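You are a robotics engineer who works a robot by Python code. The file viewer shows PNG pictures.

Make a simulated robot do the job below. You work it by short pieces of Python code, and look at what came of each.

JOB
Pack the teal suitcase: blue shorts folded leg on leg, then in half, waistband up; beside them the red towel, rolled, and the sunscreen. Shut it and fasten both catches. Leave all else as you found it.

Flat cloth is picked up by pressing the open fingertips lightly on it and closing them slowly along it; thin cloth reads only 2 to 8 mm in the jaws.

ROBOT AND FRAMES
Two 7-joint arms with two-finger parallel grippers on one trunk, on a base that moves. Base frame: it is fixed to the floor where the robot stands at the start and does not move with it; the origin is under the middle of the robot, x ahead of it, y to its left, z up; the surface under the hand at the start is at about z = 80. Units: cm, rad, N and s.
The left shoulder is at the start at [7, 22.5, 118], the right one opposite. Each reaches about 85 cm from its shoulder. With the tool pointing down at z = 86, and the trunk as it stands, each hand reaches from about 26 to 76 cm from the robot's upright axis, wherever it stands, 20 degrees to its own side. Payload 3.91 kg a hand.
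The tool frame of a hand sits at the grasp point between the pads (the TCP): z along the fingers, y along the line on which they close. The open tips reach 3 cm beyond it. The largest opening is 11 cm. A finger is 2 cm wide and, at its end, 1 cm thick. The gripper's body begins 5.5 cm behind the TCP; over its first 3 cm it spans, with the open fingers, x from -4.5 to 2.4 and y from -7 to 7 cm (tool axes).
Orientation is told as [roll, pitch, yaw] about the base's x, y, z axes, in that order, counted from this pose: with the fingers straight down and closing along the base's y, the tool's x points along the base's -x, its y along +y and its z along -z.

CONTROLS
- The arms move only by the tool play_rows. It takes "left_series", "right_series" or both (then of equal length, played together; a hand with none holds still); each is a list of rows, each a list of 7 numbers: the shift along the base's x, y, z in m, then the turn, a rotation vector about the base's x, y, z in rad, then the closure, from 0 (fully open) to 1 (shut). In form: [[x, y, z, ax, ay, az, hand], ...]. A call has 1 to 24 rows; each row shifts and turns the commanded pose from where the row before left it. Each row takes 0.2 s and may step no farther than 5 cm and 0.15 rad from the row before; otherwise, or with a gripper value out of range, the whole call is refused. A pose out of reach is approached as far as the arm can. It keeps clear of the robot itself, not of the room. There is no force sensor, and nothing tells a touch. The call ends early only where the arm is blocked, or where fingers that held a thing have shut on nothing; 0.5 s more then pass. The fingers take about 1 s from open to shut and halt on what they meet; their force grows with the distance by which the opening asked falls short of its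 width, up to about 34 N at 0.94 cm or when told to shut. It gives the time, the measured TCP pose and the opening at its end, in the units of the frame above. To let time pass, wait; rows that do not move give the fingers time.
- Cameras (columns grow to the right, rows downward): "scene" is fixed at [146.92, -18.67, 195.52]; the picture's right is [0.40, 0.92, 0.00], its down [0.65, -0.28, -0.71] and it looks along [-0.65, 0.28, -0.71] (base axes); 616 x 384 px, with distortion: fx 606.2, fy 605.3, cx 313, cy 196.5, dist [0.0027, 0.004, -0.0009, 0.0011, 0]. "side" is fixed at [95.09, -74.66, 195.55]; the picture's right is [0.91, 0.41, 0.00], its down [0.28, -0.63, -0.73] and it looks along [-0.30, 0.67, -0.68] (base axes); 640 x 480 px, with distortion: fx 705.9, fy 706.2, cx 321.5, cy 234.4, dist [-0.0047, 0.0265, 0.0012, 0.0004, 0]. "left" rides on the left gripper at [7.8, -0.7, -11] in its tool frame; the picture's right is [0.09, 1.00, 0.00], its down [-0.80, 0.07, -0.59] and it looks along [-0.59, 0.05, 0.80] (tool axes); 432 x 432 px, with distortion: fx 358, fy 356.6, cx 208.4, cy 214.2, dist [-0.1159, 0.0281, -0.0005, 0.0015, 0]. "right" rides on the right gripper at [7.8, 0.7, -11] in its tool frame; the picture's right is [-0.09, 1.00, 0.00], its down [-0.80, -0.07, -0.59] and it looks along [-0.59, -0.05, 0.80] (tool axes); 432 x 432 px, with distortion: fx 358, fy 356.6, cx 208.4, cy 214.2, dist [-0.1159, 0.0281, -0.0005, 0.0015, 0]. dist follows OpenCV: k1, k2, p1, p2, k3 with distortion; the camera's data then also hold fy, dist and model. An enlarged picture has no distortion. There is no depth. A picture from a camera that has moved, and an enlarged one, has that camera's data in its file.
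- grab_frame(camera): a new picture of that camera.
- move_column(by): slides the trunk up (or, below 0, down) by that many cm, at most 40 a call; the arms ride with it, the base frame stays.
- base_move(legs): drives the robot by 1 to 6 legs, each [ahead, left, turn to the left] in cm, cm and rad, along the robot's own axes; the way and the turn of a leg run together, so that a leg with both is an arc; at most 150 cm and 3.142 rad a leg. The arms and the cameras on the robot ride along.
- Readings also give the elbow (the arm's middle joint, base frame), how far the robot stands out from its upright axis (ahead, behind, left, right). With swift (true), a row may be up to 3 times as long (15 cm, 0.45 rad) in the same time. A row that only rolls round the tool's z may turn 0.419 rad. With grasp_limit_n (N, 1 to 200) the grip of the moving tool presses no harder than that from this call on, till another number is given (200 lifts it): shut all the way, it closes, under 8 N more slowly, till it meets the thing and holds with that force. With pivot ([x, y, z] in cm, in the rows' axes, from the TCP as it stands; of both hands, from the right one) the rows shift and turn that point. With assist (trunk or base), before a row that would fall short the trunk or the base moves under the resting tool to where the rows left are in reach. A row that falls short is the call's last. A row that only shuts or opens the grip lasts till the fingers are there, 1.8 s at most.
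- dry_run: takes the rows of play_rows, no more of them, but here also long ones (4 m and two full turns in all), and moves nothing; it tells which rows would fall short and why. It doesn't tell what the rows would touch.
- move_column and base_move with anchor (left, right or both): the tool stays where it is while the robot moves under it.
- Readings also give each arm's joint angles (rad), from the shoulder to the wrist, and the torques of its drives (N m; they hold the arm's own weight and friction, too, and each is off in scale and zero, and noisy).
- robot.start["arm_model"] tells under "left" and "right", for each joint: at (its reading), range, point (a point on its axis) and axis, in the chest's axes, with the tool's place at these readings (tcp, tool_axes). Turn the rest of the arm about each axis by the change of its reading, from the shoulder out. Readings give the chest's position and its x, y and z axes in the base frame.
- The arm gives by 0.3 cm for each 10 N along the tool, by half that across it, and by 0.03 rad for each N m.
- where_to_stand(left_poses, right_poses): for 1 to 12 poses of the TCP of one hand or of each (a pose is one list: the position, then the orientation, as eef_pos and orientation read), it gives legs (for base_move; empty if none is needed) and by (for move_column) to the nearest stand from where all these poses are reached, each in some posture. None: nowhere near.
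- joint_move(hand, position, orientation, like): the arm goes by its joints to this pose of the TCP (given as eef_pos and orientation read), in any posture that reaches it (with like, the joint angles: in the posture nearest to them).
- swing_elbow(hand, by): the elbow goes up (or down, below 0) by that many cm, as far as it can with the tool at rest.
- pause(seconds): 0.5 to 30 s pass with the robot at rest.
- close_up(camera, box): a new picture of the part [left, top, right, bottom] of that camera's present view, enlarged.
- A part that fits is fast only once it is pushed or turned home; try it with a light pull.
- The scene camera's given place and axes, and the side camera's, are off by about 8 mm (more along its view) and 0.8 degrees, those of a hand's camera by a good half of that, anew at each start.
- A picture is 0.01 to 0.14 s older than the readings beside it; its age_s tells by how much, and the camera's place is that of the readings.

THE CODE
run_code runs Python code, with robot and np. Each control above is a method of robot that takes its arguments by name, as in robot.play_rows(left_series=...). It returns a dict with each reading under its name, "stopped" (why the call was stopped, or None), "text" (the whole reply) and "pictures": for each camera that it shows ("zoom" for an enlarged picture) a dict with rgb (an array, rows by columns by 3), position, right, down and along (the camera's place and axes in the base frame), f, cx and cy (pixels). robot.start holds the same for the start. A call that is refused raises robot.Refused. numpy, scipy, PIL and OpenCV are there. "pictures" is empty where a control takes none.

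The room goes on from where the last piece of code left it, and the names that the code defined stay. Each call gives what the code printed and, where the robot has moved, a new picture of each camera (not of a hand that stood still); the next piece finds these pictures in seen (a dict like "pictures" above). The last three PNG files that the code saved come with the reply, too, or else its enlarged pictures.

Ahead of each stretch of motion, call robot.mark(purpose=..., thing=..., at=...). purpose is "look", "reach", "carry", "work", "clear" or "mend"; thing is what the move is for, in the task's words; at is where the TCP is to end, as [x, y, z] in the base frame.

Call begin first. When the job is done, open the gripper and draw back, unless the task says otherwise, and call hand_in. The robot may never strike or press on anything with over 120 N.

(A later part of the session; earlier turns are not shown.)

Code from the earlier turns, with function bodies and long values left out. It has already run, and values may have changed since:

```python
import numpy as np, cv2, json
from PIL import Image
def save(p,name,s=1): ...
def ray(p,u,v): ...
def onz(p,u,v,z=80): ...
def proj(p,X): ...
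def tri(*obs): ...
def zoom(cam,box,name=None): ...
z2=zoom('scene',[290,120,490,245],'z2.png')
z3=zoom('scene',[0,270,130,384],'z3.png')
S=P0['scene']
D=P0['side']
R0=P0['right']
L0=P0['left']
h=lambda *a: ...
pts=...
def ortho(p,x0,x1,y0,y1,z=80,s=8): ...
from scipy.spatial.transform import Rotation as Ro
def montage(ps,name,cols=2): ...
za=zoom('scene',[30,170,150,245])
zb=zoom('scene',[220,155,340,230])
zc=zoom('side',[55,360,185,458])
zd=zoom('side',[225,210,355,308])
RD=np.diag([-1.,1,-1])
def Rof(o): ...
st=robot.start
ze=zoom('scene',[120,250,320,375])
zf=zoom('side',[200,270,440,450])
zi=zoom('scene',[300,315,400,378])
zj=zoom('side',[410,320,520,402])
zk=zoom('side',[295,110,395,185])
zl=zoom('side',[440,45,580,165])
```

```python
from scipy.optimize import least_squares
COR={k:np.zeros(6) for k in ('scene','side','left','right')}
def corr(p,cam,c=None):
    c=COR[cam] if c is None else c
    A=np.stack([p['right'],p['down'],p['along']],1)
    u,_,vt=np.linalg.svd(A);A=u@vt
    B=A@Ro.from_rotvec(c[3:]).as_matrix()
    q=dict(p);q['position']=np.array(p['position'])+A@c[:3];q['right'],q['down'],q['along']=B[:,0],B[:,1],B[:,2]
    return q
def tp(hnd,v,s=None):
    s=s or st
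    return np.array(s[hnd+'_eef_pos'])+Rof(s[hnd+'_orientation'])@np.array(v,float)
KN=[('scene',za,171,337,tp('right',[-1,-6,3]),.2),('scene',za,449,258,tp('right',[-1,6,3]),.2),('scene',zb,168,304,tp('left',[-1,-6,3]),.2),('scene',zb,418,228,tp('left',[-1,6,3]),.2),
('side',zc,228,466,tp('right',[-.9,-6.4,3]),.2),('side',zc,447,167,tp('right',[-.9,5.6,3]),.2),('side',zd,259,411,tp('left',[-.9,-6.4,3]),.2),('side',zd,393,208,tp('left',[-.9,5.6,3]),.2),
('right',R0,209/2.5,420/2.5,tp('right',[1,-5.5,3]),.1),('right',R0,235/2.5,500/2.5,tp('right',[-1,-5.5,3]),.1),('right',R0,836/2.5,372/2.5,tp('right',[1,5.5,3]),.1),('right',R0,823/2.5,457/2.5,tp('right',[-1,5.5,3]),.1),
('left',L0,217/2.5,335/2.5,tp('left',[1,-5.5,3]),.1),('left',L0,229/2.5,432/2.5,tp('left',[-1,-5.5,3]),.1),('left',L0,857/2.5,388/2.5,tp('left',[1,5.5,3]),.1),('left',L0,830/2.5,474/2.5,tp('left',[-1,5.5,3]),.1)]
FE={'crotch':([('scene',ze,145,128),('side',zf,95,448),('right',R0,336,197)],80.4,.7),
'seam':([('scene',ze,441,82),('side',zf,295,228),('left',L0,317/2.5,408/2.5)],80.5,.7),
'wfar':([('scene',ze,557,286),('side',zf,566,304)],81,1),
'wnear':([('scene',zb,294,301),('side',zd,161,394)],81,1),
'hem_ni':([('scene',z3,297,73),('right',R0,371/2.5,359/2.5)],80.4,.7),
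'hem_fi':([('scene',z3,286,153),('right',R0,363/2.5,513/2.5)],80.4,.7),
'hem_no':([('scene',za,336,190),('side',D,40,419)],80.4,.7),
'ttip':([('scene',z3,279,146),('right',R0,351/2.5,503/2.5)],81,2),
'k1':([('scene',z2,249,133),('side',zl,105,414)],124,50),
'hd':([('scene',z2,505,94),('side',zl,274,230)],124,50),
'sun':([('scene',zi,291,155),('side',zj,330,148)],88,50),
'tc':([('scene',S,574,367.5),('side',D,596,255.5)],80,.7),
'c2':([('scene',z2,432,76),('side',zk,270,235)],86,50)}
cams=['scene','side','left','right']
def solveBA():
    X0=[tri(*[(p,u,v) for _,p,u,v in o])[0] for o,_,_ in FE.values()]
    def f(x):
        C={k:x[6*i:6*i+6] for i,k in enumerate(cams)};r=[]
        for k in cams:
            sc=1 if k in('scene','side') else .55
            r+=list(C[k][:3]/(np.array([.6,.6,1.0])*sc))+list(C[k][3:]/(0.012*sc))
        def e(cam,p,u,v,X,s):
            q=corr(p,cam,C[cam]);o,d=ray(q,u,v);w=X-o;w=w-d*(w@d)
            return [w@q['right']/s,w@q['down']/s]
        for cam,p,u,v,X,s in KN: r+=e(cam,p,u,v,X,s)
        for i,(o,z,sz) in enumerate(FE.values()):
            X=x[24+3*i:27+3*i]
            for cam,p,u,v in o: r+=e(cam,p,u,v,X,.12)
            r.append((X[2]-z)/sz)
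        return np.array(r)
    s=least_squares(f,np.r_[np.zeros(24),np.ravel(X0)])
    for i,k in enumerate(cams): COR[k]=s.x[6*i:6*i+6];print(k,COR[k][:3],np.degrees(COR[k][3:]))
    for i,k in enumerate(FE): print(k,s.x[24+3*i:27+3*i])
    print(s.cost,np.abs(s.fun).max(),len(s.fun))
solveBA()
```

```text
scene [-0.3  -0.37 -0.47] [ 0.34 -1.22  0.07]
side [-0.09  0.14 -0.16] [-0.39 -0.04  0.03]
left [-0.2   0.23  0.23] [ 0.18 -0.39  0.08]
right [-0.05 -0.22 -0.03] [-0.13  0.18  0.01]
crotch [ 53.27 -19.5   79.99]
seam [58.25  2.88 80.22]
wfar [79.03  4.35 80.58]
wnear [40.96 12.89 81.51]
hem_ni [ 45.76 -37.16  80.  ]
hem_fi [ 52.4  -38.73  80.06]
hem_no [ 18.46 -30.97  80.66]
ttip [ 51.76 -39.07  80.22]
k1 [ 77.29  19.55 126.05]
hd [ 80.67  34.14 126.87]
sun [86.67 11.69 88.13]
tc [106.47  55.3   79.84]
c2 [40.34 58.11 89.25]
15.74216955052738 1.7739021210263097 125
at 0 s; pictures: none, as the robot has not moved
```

```python
Sc=corr(S,'scene');Dc=corr(D,'side')
C=lambda p,cam:corr(p,cam)
for k,(a,b) in pts.items():
    print(k,*tri((Sc,*a),(Dc,*b)))
for k,a in {'table near':h(0,430),'table near2':h(480,368),'table far':h(940,767),'tc':h(1148,735),'tleft':h(1040,520),'caseBR':h(633,596),'caseBL':h(1033,534),'hem far':h(152,767),'hip far':h(440,767)}.items(): print(k,onz(Sc,*a))
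for k,a in {'tn':h(0,885),'tn2':h(500,465),'tf':h(917,959),'tf2':h(1192,511),'tl':h(985,420),'case FR':h(503,538),'case BR':h(755,678),'hip':h(780,959)}.items(): print('D',k,onz(Dc,*a))
zfc=C(zf,'side');zdc=C(zd,'side');zkc=C(zk,'side');zbc=C(zb,'scene')
print('BR bottom',onz(zfc,472,186))
for z in (88,89,90,91,92): print(z,'BR top',onz(zfc,482,101,z),'FR top',onz(zdc,118,125,z),'FL top',onz(zkc,522,122,z),'FR bot',onz(zdc,133,290))
print('FR top tri',tri((zdc,118,122),(zbc,368,84)))
print('inner floor corner',onz(zkc,382,435,80.5))
save(ortho(Sc,10,110,-75,80,s=8),'o1.png');save(ortho(Dc,10,110,-75,80,s=8),'o2.png')
```

```text
waist near [41.25 12.96 81.35] [0.01, 0.01]
waist far [78.98  4.4  80.65] [0.06, 0.06]
crotch [ 53.28 -19.6   80.17] [0.07, 0.07]
hem near out [ 18.5  -30.99  80.61] [0.09, 0.09]
waist seam [58.22  2.81 80.41] [0.04, 0.04]
lid L top back [ 75.94  10.16 123.58] [0.37, 0.37]
keeper1 [ 77.2   19.68 125.74] [0.0, 0.0]
handle [ 80.72  34.21 125.99] [0.06, 0.06]
keeper2 [ 84.03  48.52 125.91] [0.07, 0.07]
sun top [86.65 11.71 88.77] [0.19, 0.19]
catch1 [32.28 30.06 87.26] [0.2, 0.2]
catch2 [40.29 58.42 88.64] [0.08, 0.08]
tablecorner [106.47  55.34  79.78] [0.1, 0.1]
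table near [ 10.6  -55.17  80.  ]
table near2 [24.68  7.65 80.  ]
table far [101.26  33.08  80.  ]
tc [106.63  55.11  80.  ]
tleft [78.04 62.42 80.  ]
caseBR [68.91 12.27 80.  ]
caseBL [79.52 60.32 80.  ]
hem far [ 69.21 -42.46  80.  ]
hip far [ 81.02 -14.64  80.  ]
D tn [ 14.62 -37.44  80.  ]
D tn2 [29.95 29.79 80.  ]
D tf [ 92.6  -10.76  80.  ]
D tf2 [106.39  55.21  80.  ]
D tl [80.78 61.09 80.  ]
D case FR [35.92 19.33 80.  ]
D case BR [68.94 12.25 80.  ]
D hip [ 81.72 -15.59  80.  ]
BR bottom [68.91 12.03 80.  ]
88 BR top [68.6  13.78 88.  ] FR top [34.68 21.58 88.  ] FL top [46.2  70.84 88.  ] FR bot [36.03 19.3  80.  ]
89 BR top [68.84 12.95 89.  ] FR top [35.24 20.69 89.  ] FL top [46.65 69.48 89.  ] FR bot [36.03 19.3  80.  ]
90 BR top [69.09 12.13 90.  ] FR top [35.8  19.79 90.  ] FL top [47.11 68.13 90.  ] FR bot [36.03 19.3  80.  ]
91 BR top [69.34 11.3  91.  ] FR top [36.36 18.89 91.  ] FL top [47.56 66.77 91.  ] FR bot [36.03 19.3  80.  ]
92 BR top [69.58 10.48 92.  ] FR top [36.92 18.   92.  ] FL top [48.02 65.42 92.  ] FR bot [36.03 19.3  80.  ]
FR top tri (array([36.25, 19.19, 90.54]), [0.25, 0.25])
inner floor corner [45.3  58.36 80.5 ]
at 0 s; pictures: o1.png, o2.png
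```

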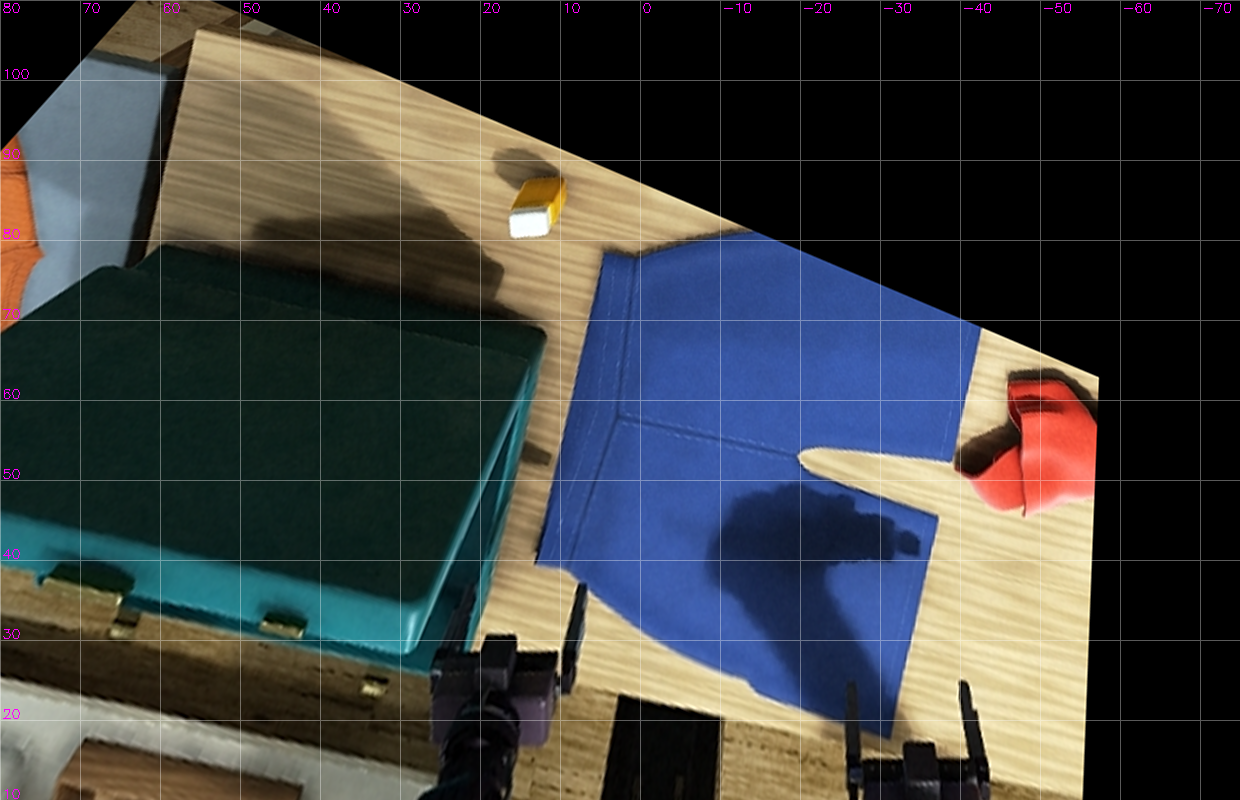

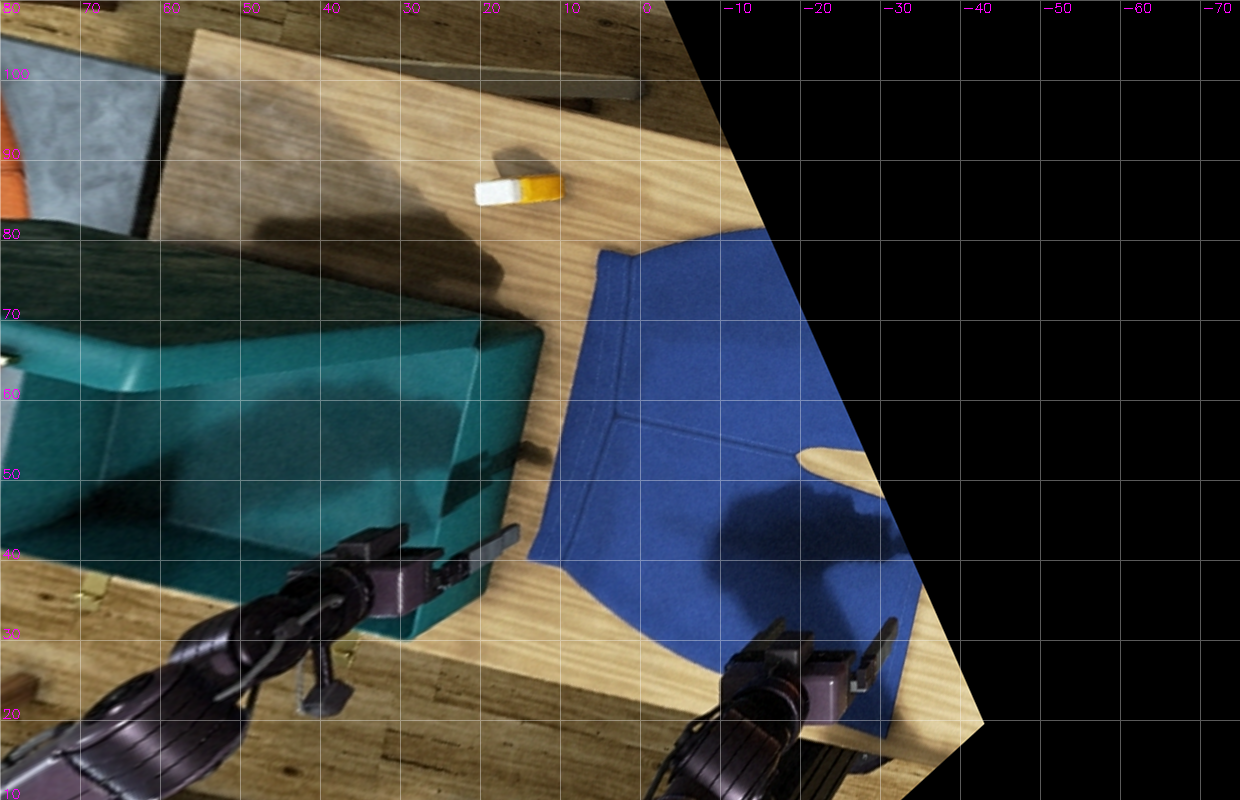

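```python
TH=np.radians(-12.6)
U=np.array([np.cos(TH),np.sin(TH),0]);V=np.array([-np.sin(TH),np.cos(TH),0]);Z=np.array([0,0,1.])
T=np.stack([U,V,Z],1)
W=lambda u,v,z:T@np.array([u,v,z],float)
Tq=lambda X:T.T@np.array(X,float)
zm=zoom('side',[0,180,200,440]);zn=zoom('scene',[90,60,290,200])
montage([zm,zn],'m.png')
for z in (95,100,105,110):
    print(z,'chest front bottom scene',onz(Sc,*h(355,225),z),'side',onz(Dc,*h(150,490),z))
print(tri((Sc,*h(345,163)),(Dc,*h(150,405))))
def orient(Rm): return list(Ro.from_matrix(Rm@RD).as_euler('xyz'))
def Rt(yaw=0,pitch=0,roll=0):
    # yaw about z in table frame (deg), then tilt about table v (pitch<0: fingers point away), about table u (roll>0: fingers point left)
    return T@Ro.from_euler('x',roll,degrees=True).as_matrix()@Ro.from_euler('y',pitch,degrees=True).as_matrix()@Ro.from_euler('z',yaw,degrees=True).as_matrix()@RD
def pose(u,v,z,Rm): return list(W(u,v,z))+orient(Rm)
r=robot.where_to_stand(left_poses=[pose(74,18,83,Rt(-90)),pose(38,18,84,Rt(-90,-30))],right_poses=[pose(85,-23,83,Rt(90)),pose(27,-23,84,Rt(90,-30))])
print(r)
r=robot.dry_run(right_series=[[0.3,0,-0.1,0,0,0,0]])
print(r)
```

```text
95 chest front bottom scene [ 5.77 -2.97 95.  ] side [ 7.53 -1.46 95.  ]
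100 chest front bottom scene [ 12.75  -3.76 100.  ] side [ 11.89  -5.11 100.  ]
105 chest front bottom scene [ 19.72  -4.55 105.  ] side [ 16.24  -8.76 105.  ]
110 chest front bottom scene [ 26.7   -5.34 110.  ] side [ 20.6  -12.42 110.  ]
(array([ 13.61,  -3.46, 110.16]), [0.01, 0.01])
{'stopped': None, 'text': 'legs: [[22.5, -7.5, 0.0]]\nby: 10.0', 'legs': [[22.5, -7.5, 0.0]], 'by': 10.0, 'pictures': {}}
{'stopped': None, 'text': 'right hand would fall short: row 1 (row 1: joint 1, 2 at its end (1 is at the shoulder); short by 12.0 cm and 0.0 rad; another posture of the arm reaches the last pose; with assist the robot looks for a place from which the rows are in reach)', 'right hand would fall short': 'row 1 (row 1: joint 1, 2 at its end (1 is at the shoulder); short by 12.0 cm and 0.0 rad; another posture of the arm reaches the last pose; with assist the robot looks for a place from which the rows are in reach)', 'pictures': {}}
at 0 s; pictures: scene, side, m.png
```

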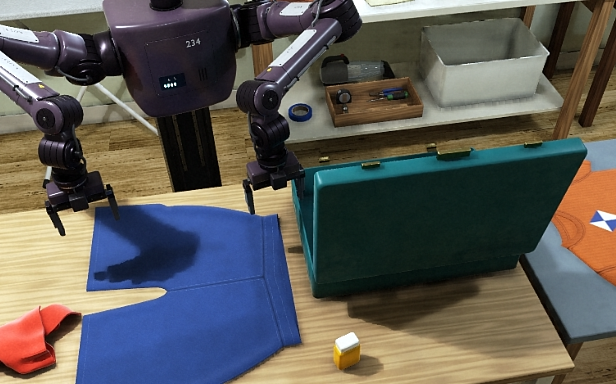

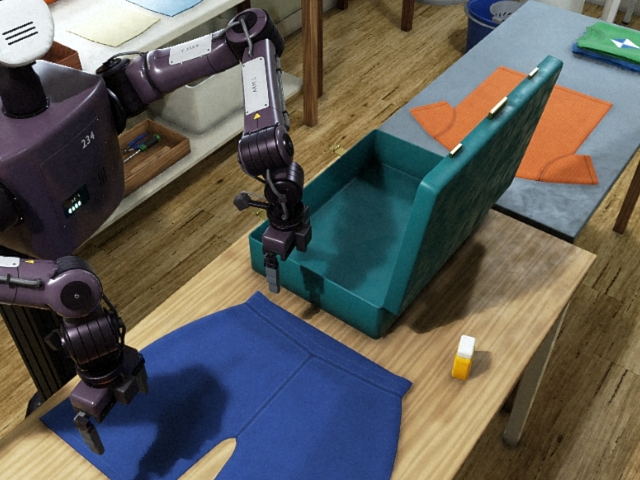

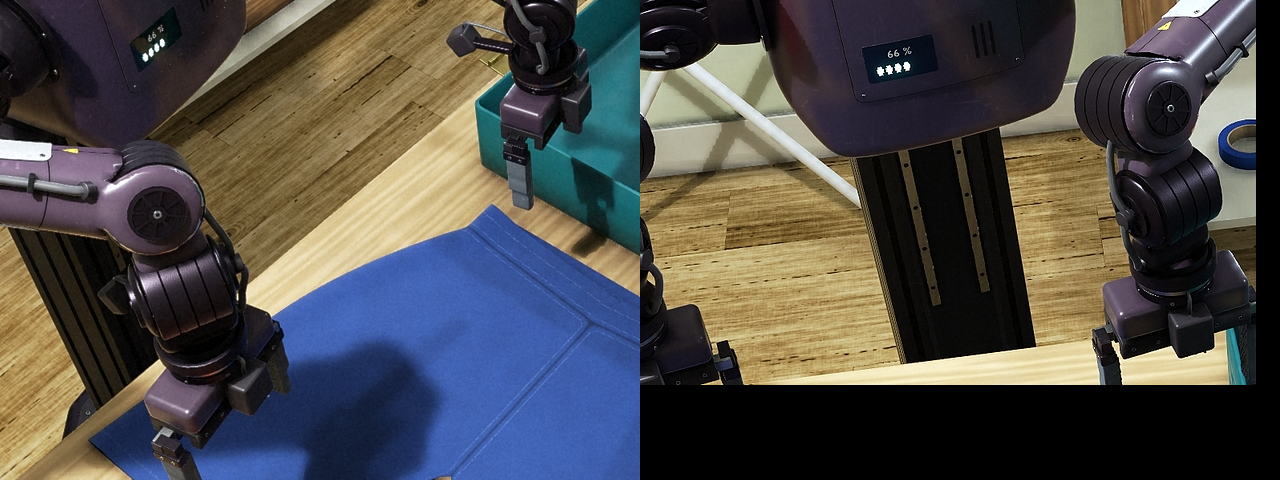

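```python
AM=robot.start['arm_model']
def rotm(a,t):
    K=np.array([[0,-a[2],a[1]],[a[2],0,-a[0]],[-a[1],a[0],0]]);return np.eye(3)+np.sin(t)*K+(1-np.cos(t))*K@K
for hnd in AM:
    m=AM[hnd];m['P']=np.array(m['point']);m['A']=np.array(m['axis']);m['A']/=np.linalg.norm(m['A'],axis=1)[:,None];m['lo'],m['hi']=np.array(m['range']).T
    u_,_,vt=np.linalg.svd(np.array(m['tool_axes']).T);m['R']=u_@vt
def fk(hnd,q):
    m=AM[hnd];R=np.eye(3);t=np.zeros(3);P=[];A=[]
    for i in range(7):
        p=R@m['P'][i]+t;a=R@m['A'][i];P.append(p);A.append(a)
        Ri=rotm(a,q[i]-m['at'][i]);R=Ri@R;t=Ri@(t-p)+p
    return R@np.array(m['tcp'])+t,R@m['R'],np.array(P),np.array(A)
def chest(u,v,hd=0,z=118):
    return W(u,v,z)+np.array([0.5,0,0]),T@rotm(Z,np.radians(hd))
def ik(hnd,X,Rm,ch,q0,it=60,k0=0.15):
    m=AM[hnd];x=ch[1].T@(np.array(X)-ch[0]);Rd=ch[1].T@Rm;q=np.array(q0,float)
    mid=(m['lo']+m['hi'])/2;hw=(m['hi']-m['lo'])/2
    for k in range(it):
        p,R,P,A=fk(hnd,q)
        e=np.r_[(x-p)/30,Ro.from_matrix(Rd@R.T).as_rotvec()]
        J=np.vstack([np.cross(A,p-P).T/30,A.T])
        free=np.ones(7)
        for _ in range(2):
            Jf=J*free;Jp=Jf.T@np.linalg.inv(Jf@Jf.T+1e-3*np.eye(6))
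            g=-((q-mid)/hw)**5*k0*(k<it-8)
            dq=Jp@e+(np.eye(7)-np.linalg.pinv(Jf)@Jf)@g*free
            bad=((q+dq<m['lo']+.03)&(dq<0))|((q+dq>m['hi']-.03)&(dq>0))
            if not bad.any(): break
            free[bad]=0
        n=np.abs(dq).max()
        if n>.3:dq*=.3/n
        q=np.clip(q+dq,m['lo']+.02,m['hi']-.02)
    p,R,P,A=fk(hnd,q)
    return q,np.linalg.norm(x-p),np.linalg.norm(Ro.from_matrix(Rd@R.T).as_rotvec()),(ch[1]@P.T).T+ch[0]
rng=np.random.default_rng(0)
def iks(hnd,X,Rm,ch,n=12):
    m=AM[hnd];out=[]
    for i in range(n):
        q,e,a,P=ik(hnd,X,Rm,ch,rng.uniform(m['lo'],m['hi'])*.8,it=70)
        if e<.3 and a<.02 and not any(np.abs(q-o[0]).max()<.3 for o in out): out.append((q,P))
    return out
for hnd in AM: print(hnd,fk(hnd,np.zeros(7))[:3])
import time;t0=time.time()
for hnd,a,Rm in (('right',(85,-23,83),Rt(90)),('right',(27,-23,84),Rt(90,-30)),('left',(74,18,83),Rt(-90)),('left',(38,18,84),Rt(-90,-30))):
    for u0 in (8,14,20):
        print(hnd,a,u0)
        for q,P in iks(hnd,W(*a),Rm,chest(u0,-5),8): print('   ',q,Tq(P[3]),Tq(P[4]))
print(time.time()-t0)
```

```text
left (array([  6.87,  22.51, -84.99]), array([[-1.,  0.,  0.],
       [ 0.,  1., -0.],
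       [-0., -0., -1.]]), array([[  6.53,  15.61,   0.03],
       [  6.53,  22.61,   0.02],
       [  6.57,  22.6 ,  -8.98],
       [  8.65,  22.57, -29.98],
       [  6.76,  22.55, -58.48],
       [  6.8 ,  22.54, -65.99],
       [  6.82,  22.53, -71.49]]))
right (array([  6.88, -22.47, -84.93]), array([[-1., -0.,  0.],
       [-0.,  1., -0.],
       [-0., -0., -1.]]), array([[  6.53, -15.39,   0.06],
       [  6.53, -22.39,   0.07],
       [  6.57, -22.41,  -8.92],
       [  8.65, -22.42, -29.92],
       [  6.76, -22.45, -58.43],
       [  6.78, -22.45, -65.93],
       [  6.81, -22.46, -71.43]]))
right (85, -23, 83) 8
right (85, -23, 83) 14
    [ 1.23 -0.06 -0.02  0.17 -0.01 -1.4  -1.49] [ 49.92 -25.41 110.  ] [ 77.63 -23.6  103.26]
right (85, -23, 83) 20
    [ 1.61 -0.25  2.34  0.66  1.08  0.61  2.59] [ 56.48 -21.32 118.05] [ 82.76 -26.63 108.16]
    [ 0.78 -0.06 -0.14  0.94  0.37 -1.74 -1.8 ] [ 49.6  -25.37  98.31] [ 77.78 -21.36 100.76]
    [ 1.53  0.09 -2.11  0.51 -1.25  0.45  0.5 ] [ 56.99 -28.22 115.92] [ 83.45 -20.17 108.76]
    [ 0.96  0.01  0.09  0.64 -1.11 -1.64 -0.52] [ 52.79 -27.87 102.6 ] [ 81.29 -29.51 101.49]
right (27, -23, 84) 8
right (27, -23, 84) 14
right (27, -23, 84) 20
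left (74, 18, 83) 8
    [ 1.54  0.1  -2.28  0.44 -1.18  0.62  0.48] [ 44.97  19.26 115.76] [ 72.01  14.14 108.12]
    [ 0.82 -0.   -0.06  0.89  0.3  -1.71 -1.82] [38.34 17.48 99.04] [ 66.81  16.15 100.93]
left (74, 18, 83) 14
    [ 1.58  0.45 -1.95  1.03 -1.25  0.2   0.61] [ 48.82  29.19 117.69] [ 73.16  16.77 109.36]
left (74, 18, 83) 20
    [ 1.62  0.64 -1.95  1.4  -1.24  0.1   0.77] [ 52.19  34.17 118.57] [ 73.5   17.48 109.47]
left (38, 18, 84) 8
left (38, 18, 84) 14
left (38, 18, 84) 20
2.2047183513641357
at 0 s; pictures: none, as the robot has not moved
```

```python
def track(hnd,path,ch,q0):
    q=np.array(q0);out=[]
    for i,(X,Rm) in enumerate(path):
        q,e,a,P=ik(hnd,X,Rm,ch,q,it=50 if i==0 else 20,k0=.08);out.append((q,e,a,P))
    return out
def foldpath(uc,L,v,yaw,endp=0,n=10):
    out=[]
    for t in np.linspace(0,np.pi,n):
        out.append((W(uc+L*np.cos(t),v,83+0.8*L*np.sin(t)),Rt(yaw,endp*t/np.pi)))
    return out
for zs in (118,124,130,136):
  for u0 in (16,20):
    for v0 in (-5,5):
        ch=chest(u0,v0,0,zs);res=[]
        for hnd,path in (('right',foldpath(56.2,29,-23.5,90)),('left',foldpath(56.2,18,17.5,90))):
            best=None
            for q0 in ([1,0.1,0,.7,0,-1.6,0],[1.5,.3,-2 if hnd=='left' else 2,.8,-1.2 if hnd=='left' else 1.2,.3,0]):
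              for j7 in (-1.5,1.5):
                q0=list(q0);q0[6]=j7
                o=track(hnd,path,ch,q0);sc=max(x[1]+10*x[2] for x in o)
                if best is None or sc<best[0]-.05: best=(sc,o)
            res.append((hnd,round(best[0],1),np.round([x[1] for x in best[1]],0)[[0,-2,-1]],best[1][0][0],best[1][-1][0]))
        print(zs,u0,v0);[print('   ',*r) for r in res]
```

```text
118 16 -5
    right 29.9 [ 2. 26. 16.] [ 1.6  -0.14  2.55  0.55  0.88  0.82  2.43] [ 1.39 -0.35  2.55  2.16  0.98 -0.5   1.4 ]
    left 4.3 [0. 4. 2.] [ 1.67  0.48 -2.1   1.19 -1.15  0.26 -2.4 ] [ 1.02  1.21 -1.51  2.47 -1.45 -0.44 -1.91]
118 16 5
    right 26.5 [ 3. 24. 10.] [1.45 0.13 2.4  0.17 1.18 0.8  2.61] [ 1.13 -0.38  2.07  2.3   1.45 -0.63  1.14]
    left 8.5 [0. 3. 0.] [ 1.65  0.26 -2.08  1.13 -1.16  0.28 -2.24] [ 1.47  0.62 -1.93  2.48 -1.37 -0.37 -1.3 ]
118 20 -5
    right 38.2 [ 0. 34. 22.] [ 1.62 -0.23  2.39  0.67  1.05  0.64  2.55] [ 1.08 -0.38  2.55  1.96  0.95 -0.7   1.5 ]
    left 8.8 [0. 7. 6.] [ 1.68  0.6  -2.06  1.41 -1.17  0.16 -2.32] [ 0.74  1.19 -1.34  2.41 -1.45 -0.53 -1.98]
118 20 5
    right 26.6 [ 0. 24.  9.] [ 1.6  -0.04  2.36  0.62  1.08  0.64  2.41] [ 1.15 -0.01  2.33  2.38  1.45 -0.75  0.63]
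    left 7.7 [0. 6. 5.] [ 1.67  0.36 -2.04  1.36 -1.17  0.18 -2.14] [ 1.31  0.48 -1.9   2.35 -1.45 -0.41 -1.26]
124 16 -5
    right 29.1 [ 2. 25. 23.] [ 1.48 -0.14  2.51  0.49  0.83  0.71  2.44] [ 0.61 -0.2   2.12  1.76  1.45 -1.07  0.83]
    left 2.4 [0. 2. 0.] [ 1.53  0.44 -2.09  1.08 -1.08  0.22 -2.44] [ 0.86  1.22 -1.55  2.4  -1.27 -0.64 -2.06]
124 16 5
    right 12.1 [3. 9. 6.] [1.42 0.   2.24 0.38 1.05 0.52 2.54] [ 0.99 -0.38  2.14  2.34  1.45 -0.89  0.98]
    left 0.0 [0. 0. 0.] [ 1.51  0.22 -2.07  1.   -1.11  0.22 -2.29] [ 1.45  0.56 -2.15  2.34 -1.15 -0.51 -1.45]
124 20 -5
    right 20.7 [ 0. 14.  8.] [ 0.77 -0.04 -0.04  0.8  -0.1  -1.57 -1.42] [ 0.27  0.78 -1.53  2.3  -1.45 -1.27  1.71]
    left 6.5 [0. 5. 0.] [ 1.53  0.57 -2.04  1.31 -1.1   0.09 -2.37] [ 0.12  1.22 -0.89  2.47 -1.38 -0.8  -2.14]
124 20 5
    right 19.5 [ 0. 16. 10.] [1.44 0.04 2.48 0.43 0.95 0.71 2.37] [ 0.76 -0.37  2.15  2.12  1.45 -1.06  1.16]
    left 1.8 [0. 1. 0.] [ 1.52  0.33 -2.02  1.24 -1.11  0.1  -2.2 ] [ 1.27  0.57 -2.06  2.4  -1.29 -0.65 -1.35]
130 16 -5
    right 9.1 [3. 2. 0.] [ 1.05 -0.07  0.01  0.14  0.13 -1.21 -1.63] [-0.65  1.06 -0.61  2.37 -0.59 -1.15  0.12]
    left 0.0 [0. 0. 0.] [ 1.4   0.36 -2.11  0.91 -0.99  0.22 -2.48] [ 1.03  1.14 -1.94  2.23 -0.95 -0.68 -2.23]
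130 16 5
    right 9.8 [3. 2. 2.] [ 0.92  0.04  0.1   0.4   0.22 -1.31 -1.88] [-0.88 -0.06 -0.05  2.33  1.41 -1.47 -2.98]
    left 0.0 [0. 0. 0.] [ 1.37  0.14 -2.08  0.81 -1.04  0.21 -2.36] [ 1.19  0.62 -2.09  2.16 -1.08 -0.65 -1.69]
130 20 -5
    right 14.9 [0. 9. 0.] [ 0.89 -0.13  0.06  0.42  0.46 -1.29 -1.95] [ 0.22  1.25 -1.76  2.4  -0.1  -1.13  0.15]
    left 0.0 [0. 0. 0.] [ 1.4   0.5  -2.04  1.16 -1.01  0.07 -2.43] [ 0.57  1.23 -1.57  2.3  -0.94 -0.82 -2.36]
130 20 5
    right 15.1 [0. 8. 7.] [ 0.85  0.11  0.05  0.5  -0.16 -1.35 -1.52] [-0.75  0.55 -0.57  2.27  1.45 -1.55 -2.26]
    left 0.0 [0. 0. 0.] [ 1.38  0.28 -2.02  1.08 -1.05  0.06 -2.28] [ 1.14  0.6  -2.14  2.22 -1.09 -0.75 -1.6 ]
136 16 -5
    right 9.3 [6. 0. 0.] [ 0.79 -0.06 -0.01  0.44  0.1  -1.26 -1.61] [-0.51  1.02 -0.84  2.17 -0.29 -1.07 -0.11]
    left 0.0 [0. 0. 0.] [ 0.66 -0.19  0.24  0.67  0.86 -1.17  0.67] [-0.73 -0.13 -0.06  2.06  0.56 -1.3   0.99]
136 16 5
    right 8.3 [6. 0. 1.] [ 1.16 -0.01  1.84  0.24  0.97  0.12  2.8 ] [ 1.14 -0.38  2.55  2.13  0.71 -0.88  1.59]
    left 0.0 [0. 0. 0.] [ 0.65 -0.28  0.05  0.63  0.75 -1.2   0.99] [-0.58  0.25 -0.57  2.    0.61 -1.36  1.58]
136 20 -5
    right 7.5 [2. 0. 0.] [ 0.95 -0.08  0.03  0.15  0.15 -1.11 -1.66] [-0.71  1.   -0.85  2.19  0.12 -1.04 -0.47]
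    left 0.0 [0. 0. 0.] [ 0.45 -0.17  0.1   0.96  0.9  -1.31  0.67] [-0.87 -0.2  -0.02  2.12  0.42 -1.22  1.03]
136 20 5
    right 8.0 [2. 3. 5.] [ 0.82  0.09  0.04  0.38 -0.07 -1.21 -1.6 ] [-0.86  0.06 -0.18  2.19  1.45 -1.44 -2.82]
    left 0.0 [0. 0. 0.] [ 0.44 -0.25 -0.1   0.93  0.8  -1.32  0.98] [-0.68  0.28 -0.61  2.05  0.71 -1.28  1.53]
at 0 s; pictures: none, as the robot has not moved
```

```python
def onplane(p,u,v,n,d):
    o,r=ray(p,u,v);n=np.array(n,float);return o+r*(d-o@n)/(r@n)
zo=zoom('side',[0,290,130,430]);save(zo,'a.png',2)
zoc=C(zo,'side');znc=C(zn,'scene')
for xx in (-10,-5,0): print(xx,[onplane(znc,a,b,[1,0,0],xx) for a,b in ((222,200),(265,360),(372,200),(394,340))])
for yy in (-7,):print([onplane(C(zm,'side'),a,b,[0,1,0],yy) for a,b in ((22,245),(95,395),(60,245),(125,375))])
for zs in (118,):
  for u0 in (17,19,21):
    ch=chest(u0,-5,0,zs)
    for hnd,a,Rm in (('right',(85.5,-23.5,83),Rt(90)),('right',(85.5,-23.5,83),Rt(-90)),('left',(74,17.5,83),Rt(90))):
        print(u0,hnd)
        for q,P in iks(hnd,W(*a),Rm,ch,10): print('   ',q,Tq(P[3]),Tq(P[4]))
```

```text
-10 [array([-10.  ,  -8.19,  77.94]), array([-10.  ,  -7.79,  52.41]), array([-10.  ,   8.74,  72.5 ]), array([-10.  ,   8.56,  49.67])]
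-5 [array([-5.  , -8.54, 81.7 ]), array([-5.  , -8.15, 56.99]), array([-5.  ,  7.86, 76.44]), array([-5.  ,  7.69, 54.34])]
0 [array([ 0.  , -8.88, 85.47]), array([ 0.  , -8.51, 61.57]), array([ 0.  ,  6.98, 80.38]), array([ 0.  ,  6.81, 59.01])]
[array([-16.87,  -7.  ,  68.05]), array([-16.67,  -7.  ,  34.64]), array([-9.44, -7.  , 71.62]), array([-8.06, -7.  , 44.7 ])]
17 right
    [ 1.08  0.03 -0.03  0.45 -0.71 -1.51 -0.87] [ 51.41 -28.   105.7 ] [ 79.79 -28.36 102.45]
17 right
    [ 0.96 -0.03 -0.01  0.65 -0.23 -1.61  1.84] [ 49.71 -26.34 102.49] [ 78.26 -25.46 101.69]
    [ 1.04 -0.12 -0.05  0.51  0.63 -1.55  1.07] [ 50.69 -23.62 104.69] [ 78.91 -19.9  102.18]
17 left
19 right
    [ 1.54  0.   -2.43  0.43 -1.09  0.75  0.63] [ 55.97 -26.01 115.84] [ 82.49 -19.41 107.51]
    [ 1.58 -0.15  2.48  0.52  1.02  0.76  2.55] [ 55.89 -24.12 116.82] [ 82.61 -27.82 107.41]
    [ 1.03  0.04  0.01  0.53 -1.   -1.55 -0.61] [ 52.75 -28.52 104.37] [ 81.21 -29.67 102.13]
19 right
    [ 0.86 -0.03  0.04  0.81 -0.43 -1.69  2.  ] [ 50.15 -26.48 100.17] [ 78.71 -26.58 101.15]
    [ 0.92 -0.1  -0.14  0.7   0.74 -1.65  1.  ] [ 51.01 -24.08 101.67] [ 79.2  -19.45 101.4 ]
    [ 1.58  0.02 -2.49  0.52 -1.01  0.77 -2.41] [ 56.05 -26.69 116.95] [ 82.03 -19.6  107.38]
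19 left
    [ 1.68  0.58 -2.05  1.37 -1.17  0.17 -2.34] [ 51.99  32.77 119.89] [ 73.08  16.62 109.4 ]
21 right
    [ 1.53  0.14 -2.03  0.57 -1.28  0.36  0.49] [ 57.91 -29.71 116.03] [ 84.25 -21.15 109.  ]
    [ 1.63 -0.27  2.31  0.72  1.09  0.57  2.57] [ 57.34 -20.69 118.47] [ 83.33 -26.89 108.32]
21 right
    [ 0.82 -0.06 -0.22  0.88  0.77 -1.74  1.  ] [ 51.31 -25.09  99.19] [ 79.29 -19.48 100.72]
    [ 1.61  0.14 -2.26  0.7  -1.12  0.54 -2.47] [ 57.96 -29.97 118.08] [ 83.12 -20.46 108.43]
21 left
    [ 1.67  0.64 -2.02  1.47 -1.19  0.12 -2.31] [ 53.07  34.28 119.61] [ 73.35  16.91 109.46]
at 0 s; pictures: a.png
```

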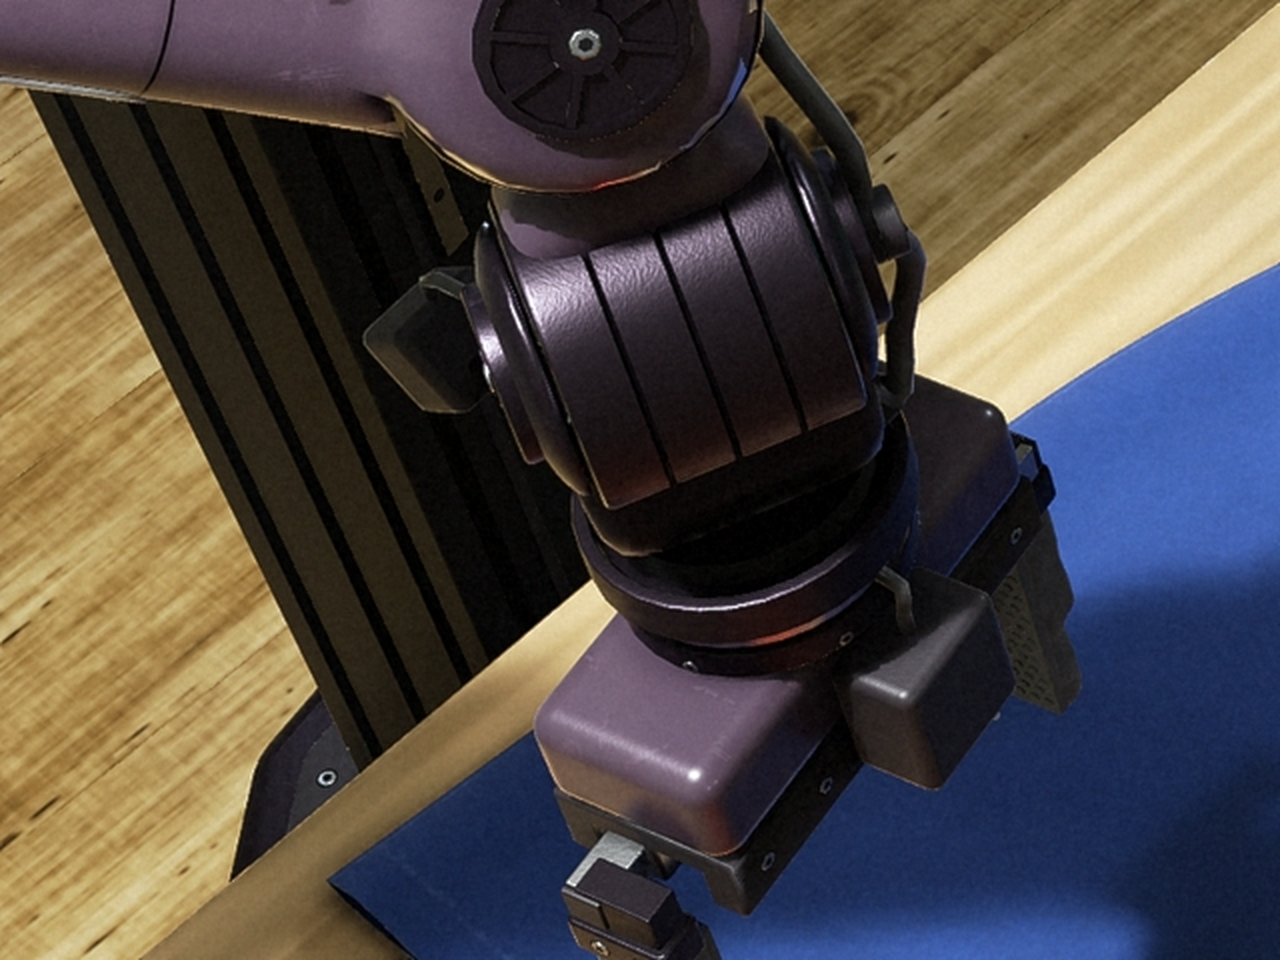

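```python
LAST=dict(robot.start);CMD={};GR={'left':0.,'right':0.}
def sync(r=None,hands=('left','right')):
    r=r or LAST
    for k in hands: CMD[k]=(np.array(r[k+'_eef_pos'],float),Rof(r[k+'_orientation']))
sync()
def ypr(Rm):
    a=Ro.from_matrix(T.T@Rm@RD).as_euler('zyx',degrees=True);return a
def rep(r,torq=False):
    global LAST
    LAST={**LAST,**r}
    if r.get('stopped'): print('STOPPED:',r['stopped'])
    for k in ('left','right'):
        X=np.array(r[k+'_eef_pos'])
        print(k[0].upper(),'uvz',Tq(X),'ypr',ypr(Rof(r[k+'_orientation'])).round(1),'gap',r[k+'_finger_gap'],'err',Tq(X-CMD[k][0]),'q',np.array(r[k+'_joint angles']),'elb',Tq(r[k+'_elbow']).round(0))
        if torq: print('   tq',r[k+'_joint torques'])
    b=r['robot x, y, heading'];print('t',r['time_s'],'base',Tq([b[0],b[1],0])[:2],round(np.degrees(b[2]-TH),1),'chest z',r['chest position'][2])
    return r
def leg(u,v,hd):
    b=LAST['robot x, y, heading'];d=W(u,v,0)[:2]-np.array(b[:2]);th=np.radians(hd)+TH-b[2];a=-(b[2]+th/2)
    s=np.sinc(th/2/np.pi)
    return [float((np.cos(a)*d[0]-np.sin(a)*d[1])/s),float((np.sin(a)*d[0]+np.cos(a)*d[1])/s),float(th)]
def base_to(u,v,hd,**kw):
    r=robot.base_move(legs=[leg(u,v,hd)],**kw);sync(r);return rep(r)
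def mark(p,thing,u,v,z): robot.mark(purpose=p,thing=thing,at=[float(x) for x in W(u,v,z)])
print(leg(20,-12,0))
mark('reach','blue shorts',70,-2,97.7)
r=base_to(20,-12,0)
print(r['text'])
```

```text
[18.831505809039047, -14.139856582529575, -0.21591148575128552]
L uvz [70.52 -1.99 97.68] ypr [-0.   0.2  0.3] gap 11.0 err [0. 0. 0.] q [ 2.02  0.42 -1.98  1.65 -1.33  0.39  2.76] elb [ 53.  21. 130.]
R uvz [ 60.86 -43.41  98.62] ypr [-0.1  0.1  0.3] gap 11.0 err [0. 0. 0.] q [-0.39  2.26  0.34  2.13 -1.09  0.45  2.5 ] elb [ 37. -57. 136.]
t 2.5 base [ 20.42 -11.93] -0.1 chest z 118.01
time_s: 2.5
left_eef_pos: [68.39, -17.33, 97.68]
left_orientation: [0.005, 0.003, -0.22]
left_finger_gap: 11.0
left_joint angles: [2.018, 0.417, -1.976, 1.646, -1.33, 0.386, 2.763]
left_joint torques: [15.92, 1.34, 10.29, -3.07, -0.08, -0.03, 0.09]
left_elbow: [56.5, 8.9, 129.5]
right_eef_pos: [49.92, -55.64, 98.62]
right_orientation: [0.005, 0.002, -0.222]
right_finger_gap: 11.0
right_joint angles: [-0.387, 2.26, 0.34, 2.131, -1.089, 0.454, 2.501]
right_joint torques: [10.62, 6.92, 6.19, -3.46, -0.06, -0.05, 0.04]
right_elbow: [23.2, -63.8, 135.5]
trunk travel left (down, up): [-67.5, 26.5]
robot x, y, heading: [17.33, -16.1, -0.221]
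stands out: [55.0, 26.0, 40.0, 53.0]
chest position: [17.74, -16.36, 118.01]
chest axes: [[0.976, -0.2177, -0.004], [0.2177, 0.976, 0.0011], [0.0036, -0.002, 1.0]]
at 2 s; pictures: scene, right, left, side
```

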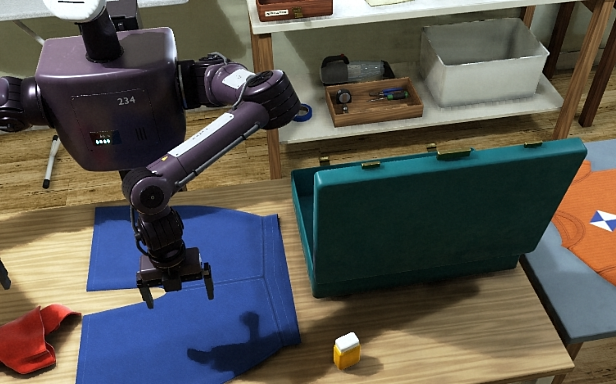

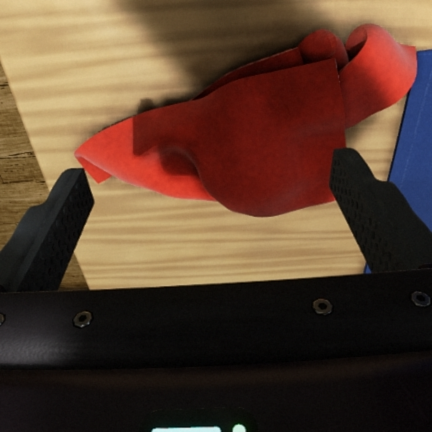

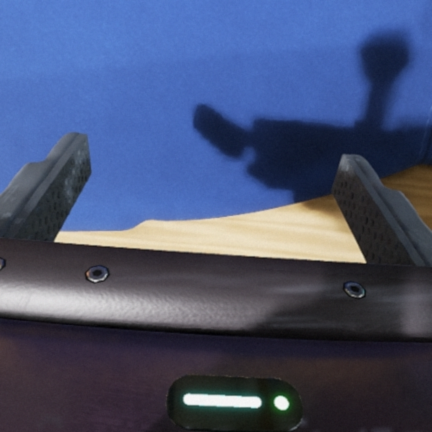

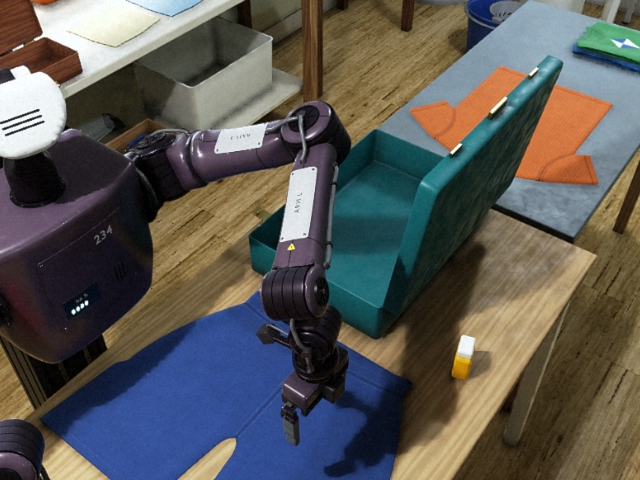

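```python
def orthoT(p,u0,u1,v0,v1,z=80,s=10,step=10):
    q=dict(p)
    for k in ('position','right','down','along'): q[k]=Tq(p[k])
    return ortho(q,u0,u1,v0,v1,z,s)
def grab(cam): return corr(robot.grab_frame(camera=cam)['pictures'][cam],cam)
def zc_(cam,box): return corr(zoom(cam,box),cam)
def oz(p,a,b,z=80): return Tq(onz(p,a,b,z))
def pj(p,u,v,z): return proj(p,W(u,v,z))
R1=C(seen['right'],'right');L1=C(seen['left'],'left')
TW1=zc_('right',[50,0,432,300]);save(TW1,'a.png',2.5)
save(orthoT(R1,45,95,-80,-15,s=14),'o1.png');save(orthoT(L1,55,95,-30,30,s=14,z=80.3),'o2.png')
zt=zc_('scene',[0,290,100,384]);
```

```text
at 2 s; pictures: a.png, o1.png, o2.png
```

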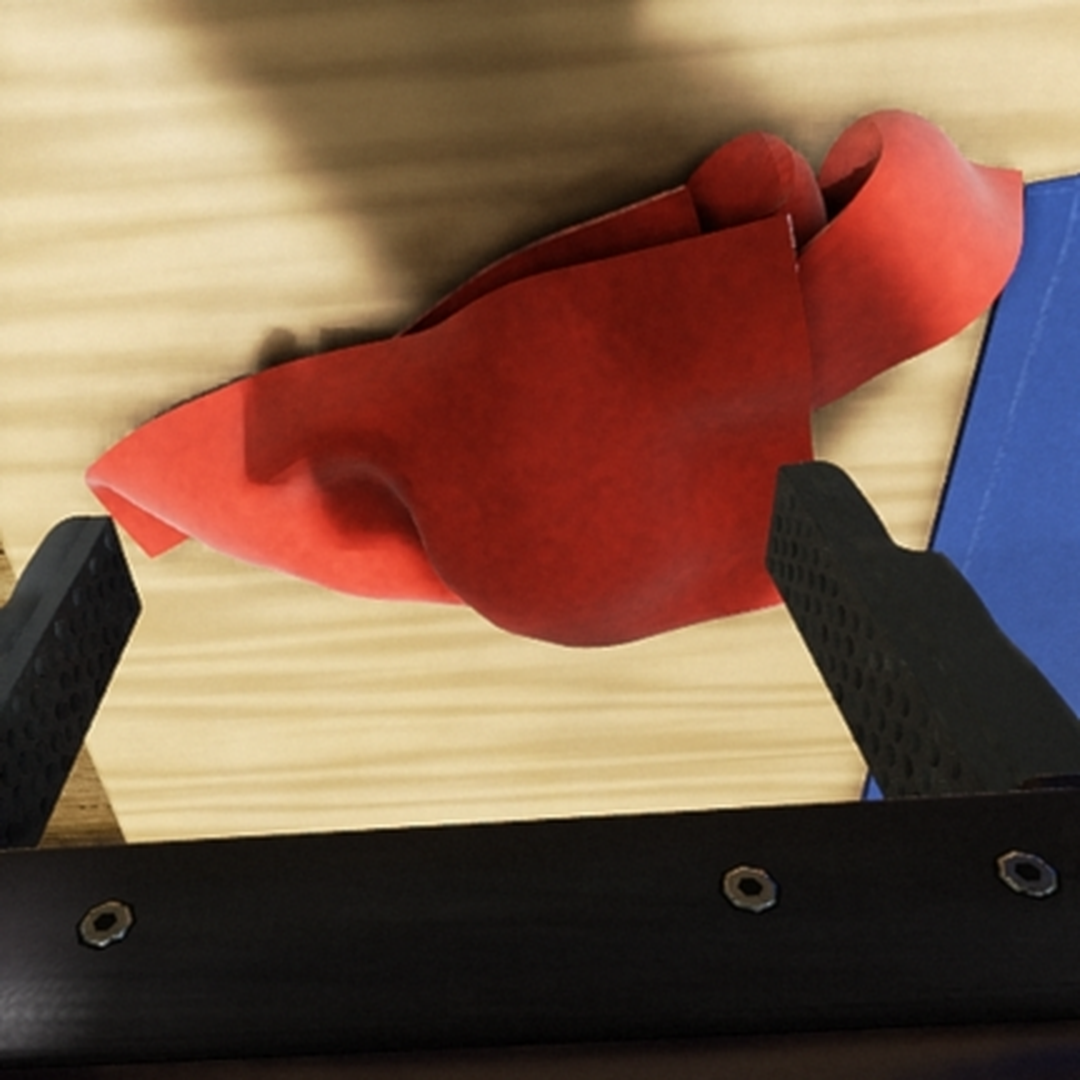

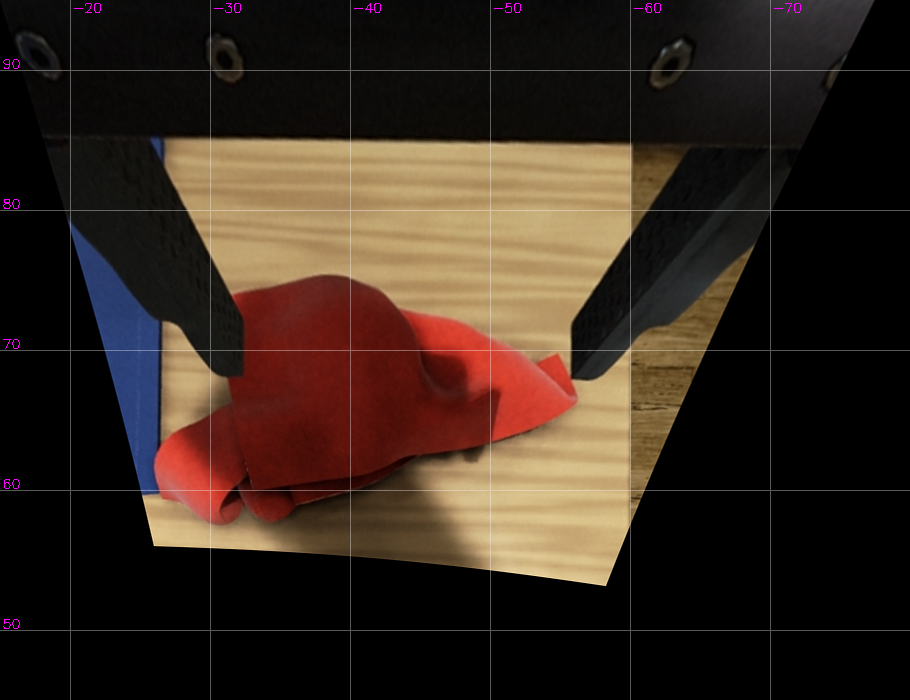

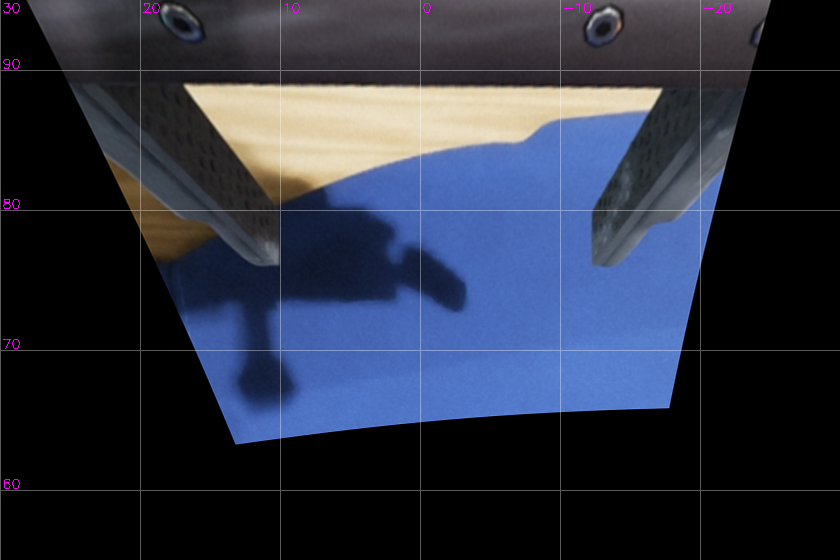

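```python
def seg(X0,R0_,g0,wps):
    """wps: list of (uvz, R or None, gap_closure or None, n rows); returns rows and end"""
    rows=[];X=np.array(X0);Rm=R0_;g=g0
    for p,R2,g2,n in wps:
        X2=X if p is None else W(*p);R2=Rm if R2 is None else R2;g2=g if g2 is None else g2
        rv=Ro.from_matrix(R2@Rm.T).as_rotvec()
        for i in range(n): rows.append([float(a) for a in np.r_[(X2-X)/n/100,rv/n,g+(g2-g)*(i+1)/n]])
        X,Rm,g=X2,R2,g2
    return rows,(X,Rm),g
def build(left=None,right=None):
    kw={};end={}
    for k,w in (('left',left),('right',right)):
        if w is not None:
            rows,e,g=seg(*CMD[k],GR[k],w);kw[k+'_series']=rows;end[k]=(e,g)
    n=max(len(v) for v in kw.values())
    for v in kw.values():
        while len(v)<n: v.append([0,0,0,0,0,0,v[-1][6]])
    return kw,end
def dry(left=None,right=None):
    kw,_=build(left,right);print(robot.dry_run(**kw)['text'])
def go(left=None,right=None,torq=False,**opt):
    kw,end=build(left,right);n=len(next(iter(kw.values())))
    for k,v in kw.items():
        a=np.array(v);ms=np.linalg.norm(a[:,:3],axis=1).max();mr=np.linalg.norm(a[:,3:6],axis=1).max()
        if not opt.get('swift'): assert ms<=.05,(k,ms,int(np.linalg.norm(a[:,:3],axis=1).argmax()))
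    nc=(n+23)//24;per=(n+nc-1)//nc
    for i in range(0,n,per):
        r=robot.play_rows(**{k:v[i:i+per] for k,v in kw.items()},**opt)
        if r.get('stopped') or 'short' in r['text']:
            print(r['text']);sync(r,list(end))
            for k in end: GR[k]=kw[k+'_series'][min(i+per,n)-1][6]
            return rep(r,torq)
    for k,(e,g) in end.items(): CMD[k]=e;GR[k]=g
    return rep(r,torq)
G=lambda cm:1-cm/11
def jm(hnd,p,Rm,like=None):
    kw={} if like is None else {'like':[float(x) for x in like]}
    r=robot.joint_move(hand=hnd,position=[float(x) for x in W(*p)],orientation=[float(x) for x in orient(Rm)],**kw);sync(r,[hnd]);return rep(r)
dry(right=[((85.5,-23.5,93),Rt(90),None,4),((85.5,-23.5,83),None,None,1)])
dry(right=[((85.5,-23.5,93),Rt(-90),None,4),((85.5,-23.5,83),None,None,1)])
dry(left=[((72,5,97),Rt(-135),None,3),((74.5,18,93),Rt(90),None,3),((74.5,18,83),None,None,1)])
def nowchest():
    return np.array(LAST['chest position']),np.array(LAST['chest axes']).T if False else T@rotm(Z,LAST['robot x, y, heading'][2]-TH)
ch=nowchest()
for hnd,a,Rm in (('right',(85.5,-23.5,93),Rt(90)),('right',(85.5,-23.5,83),Rt(90)),('left',(74.5,18,93),Rt(90)),('left',(74.5,18,83),Rt(90))):
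    print(hnd,a)
    for q,P in iks(hnd,W(*a),Rm,ch,14): print('   ',q,Tq(P[3]),Tq(P[4]))
```

```text
right hand would fall short: row 3, 4, 5 (row 3: joint 1, 2 at its end (1 is at the shoulder); short by 6.2 cm and 0.297 rad; another posture of the arm reaches the last pose; with assist the robot looks for a place from which the rows are in reach)
right hand would fall short: row 2, 3, 4, 5 (row 2: joint 1, 5, 7 at its end (1 is at the shoulder); short by 4.5 cm and 0.209 rad; another posture of the arm reaches the last pose; with assist the robot looks for a place from which the rows are in reach)
every row is in reach
right (85.5, -23.5, 93)
    [ 1.84 -0.33  2.52  0.73  1.13  0.8   2.68] [ 55.53 -25.94 124.28] [ 83.12 -28.32 117.23]
    [ 1.19 -0.16  0.38  0.48 -1.4  -1.99 -0.18] [ 55.69 -30.35 108.84] [ 84.27 -30.27 108.98]
right (85.5, -23.5, 83)
    [ 1.6  -0.3   2.44  0.57  1.03  0.71  2.68] [ 56.46 -26.88 117.39] [ 83.31 -27.9  107.66]
    [ 1.55 -0.1  -2.34  0.46 -1.14  0.66  0.71] [ 57.08 -30.25 116.06] [ 82.48 -20.02 107.9 ]
    [ 0.81 -0.15 -0.18  0.88  0.27 -1.71 -1.61] [ 50.32 -29.82  99.22] [ 78.07 -23.22 100.98]
left (74.5, 18, 93)
    [ 2.06 -0.37  2.31  1.54  1.04  0.48 -1.12] [ 53.11   1.   130.48] [ 71.38  19.51 118.66]
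    [-0.95  2.53  0.57  1.55 -0.97  0.51 -2.3 ] [ 48.88  26.76 131.48] [ 71.74  15.55 118.54]
left (74.5, 18, 83)
    [ 1.8  -0.37  2.25  1.43  1.    0.29 -1.07] [ 55.49   1.05 123.32] [ 72.6   19.04 109.19]
at 2 s; pictures: scene, side
```

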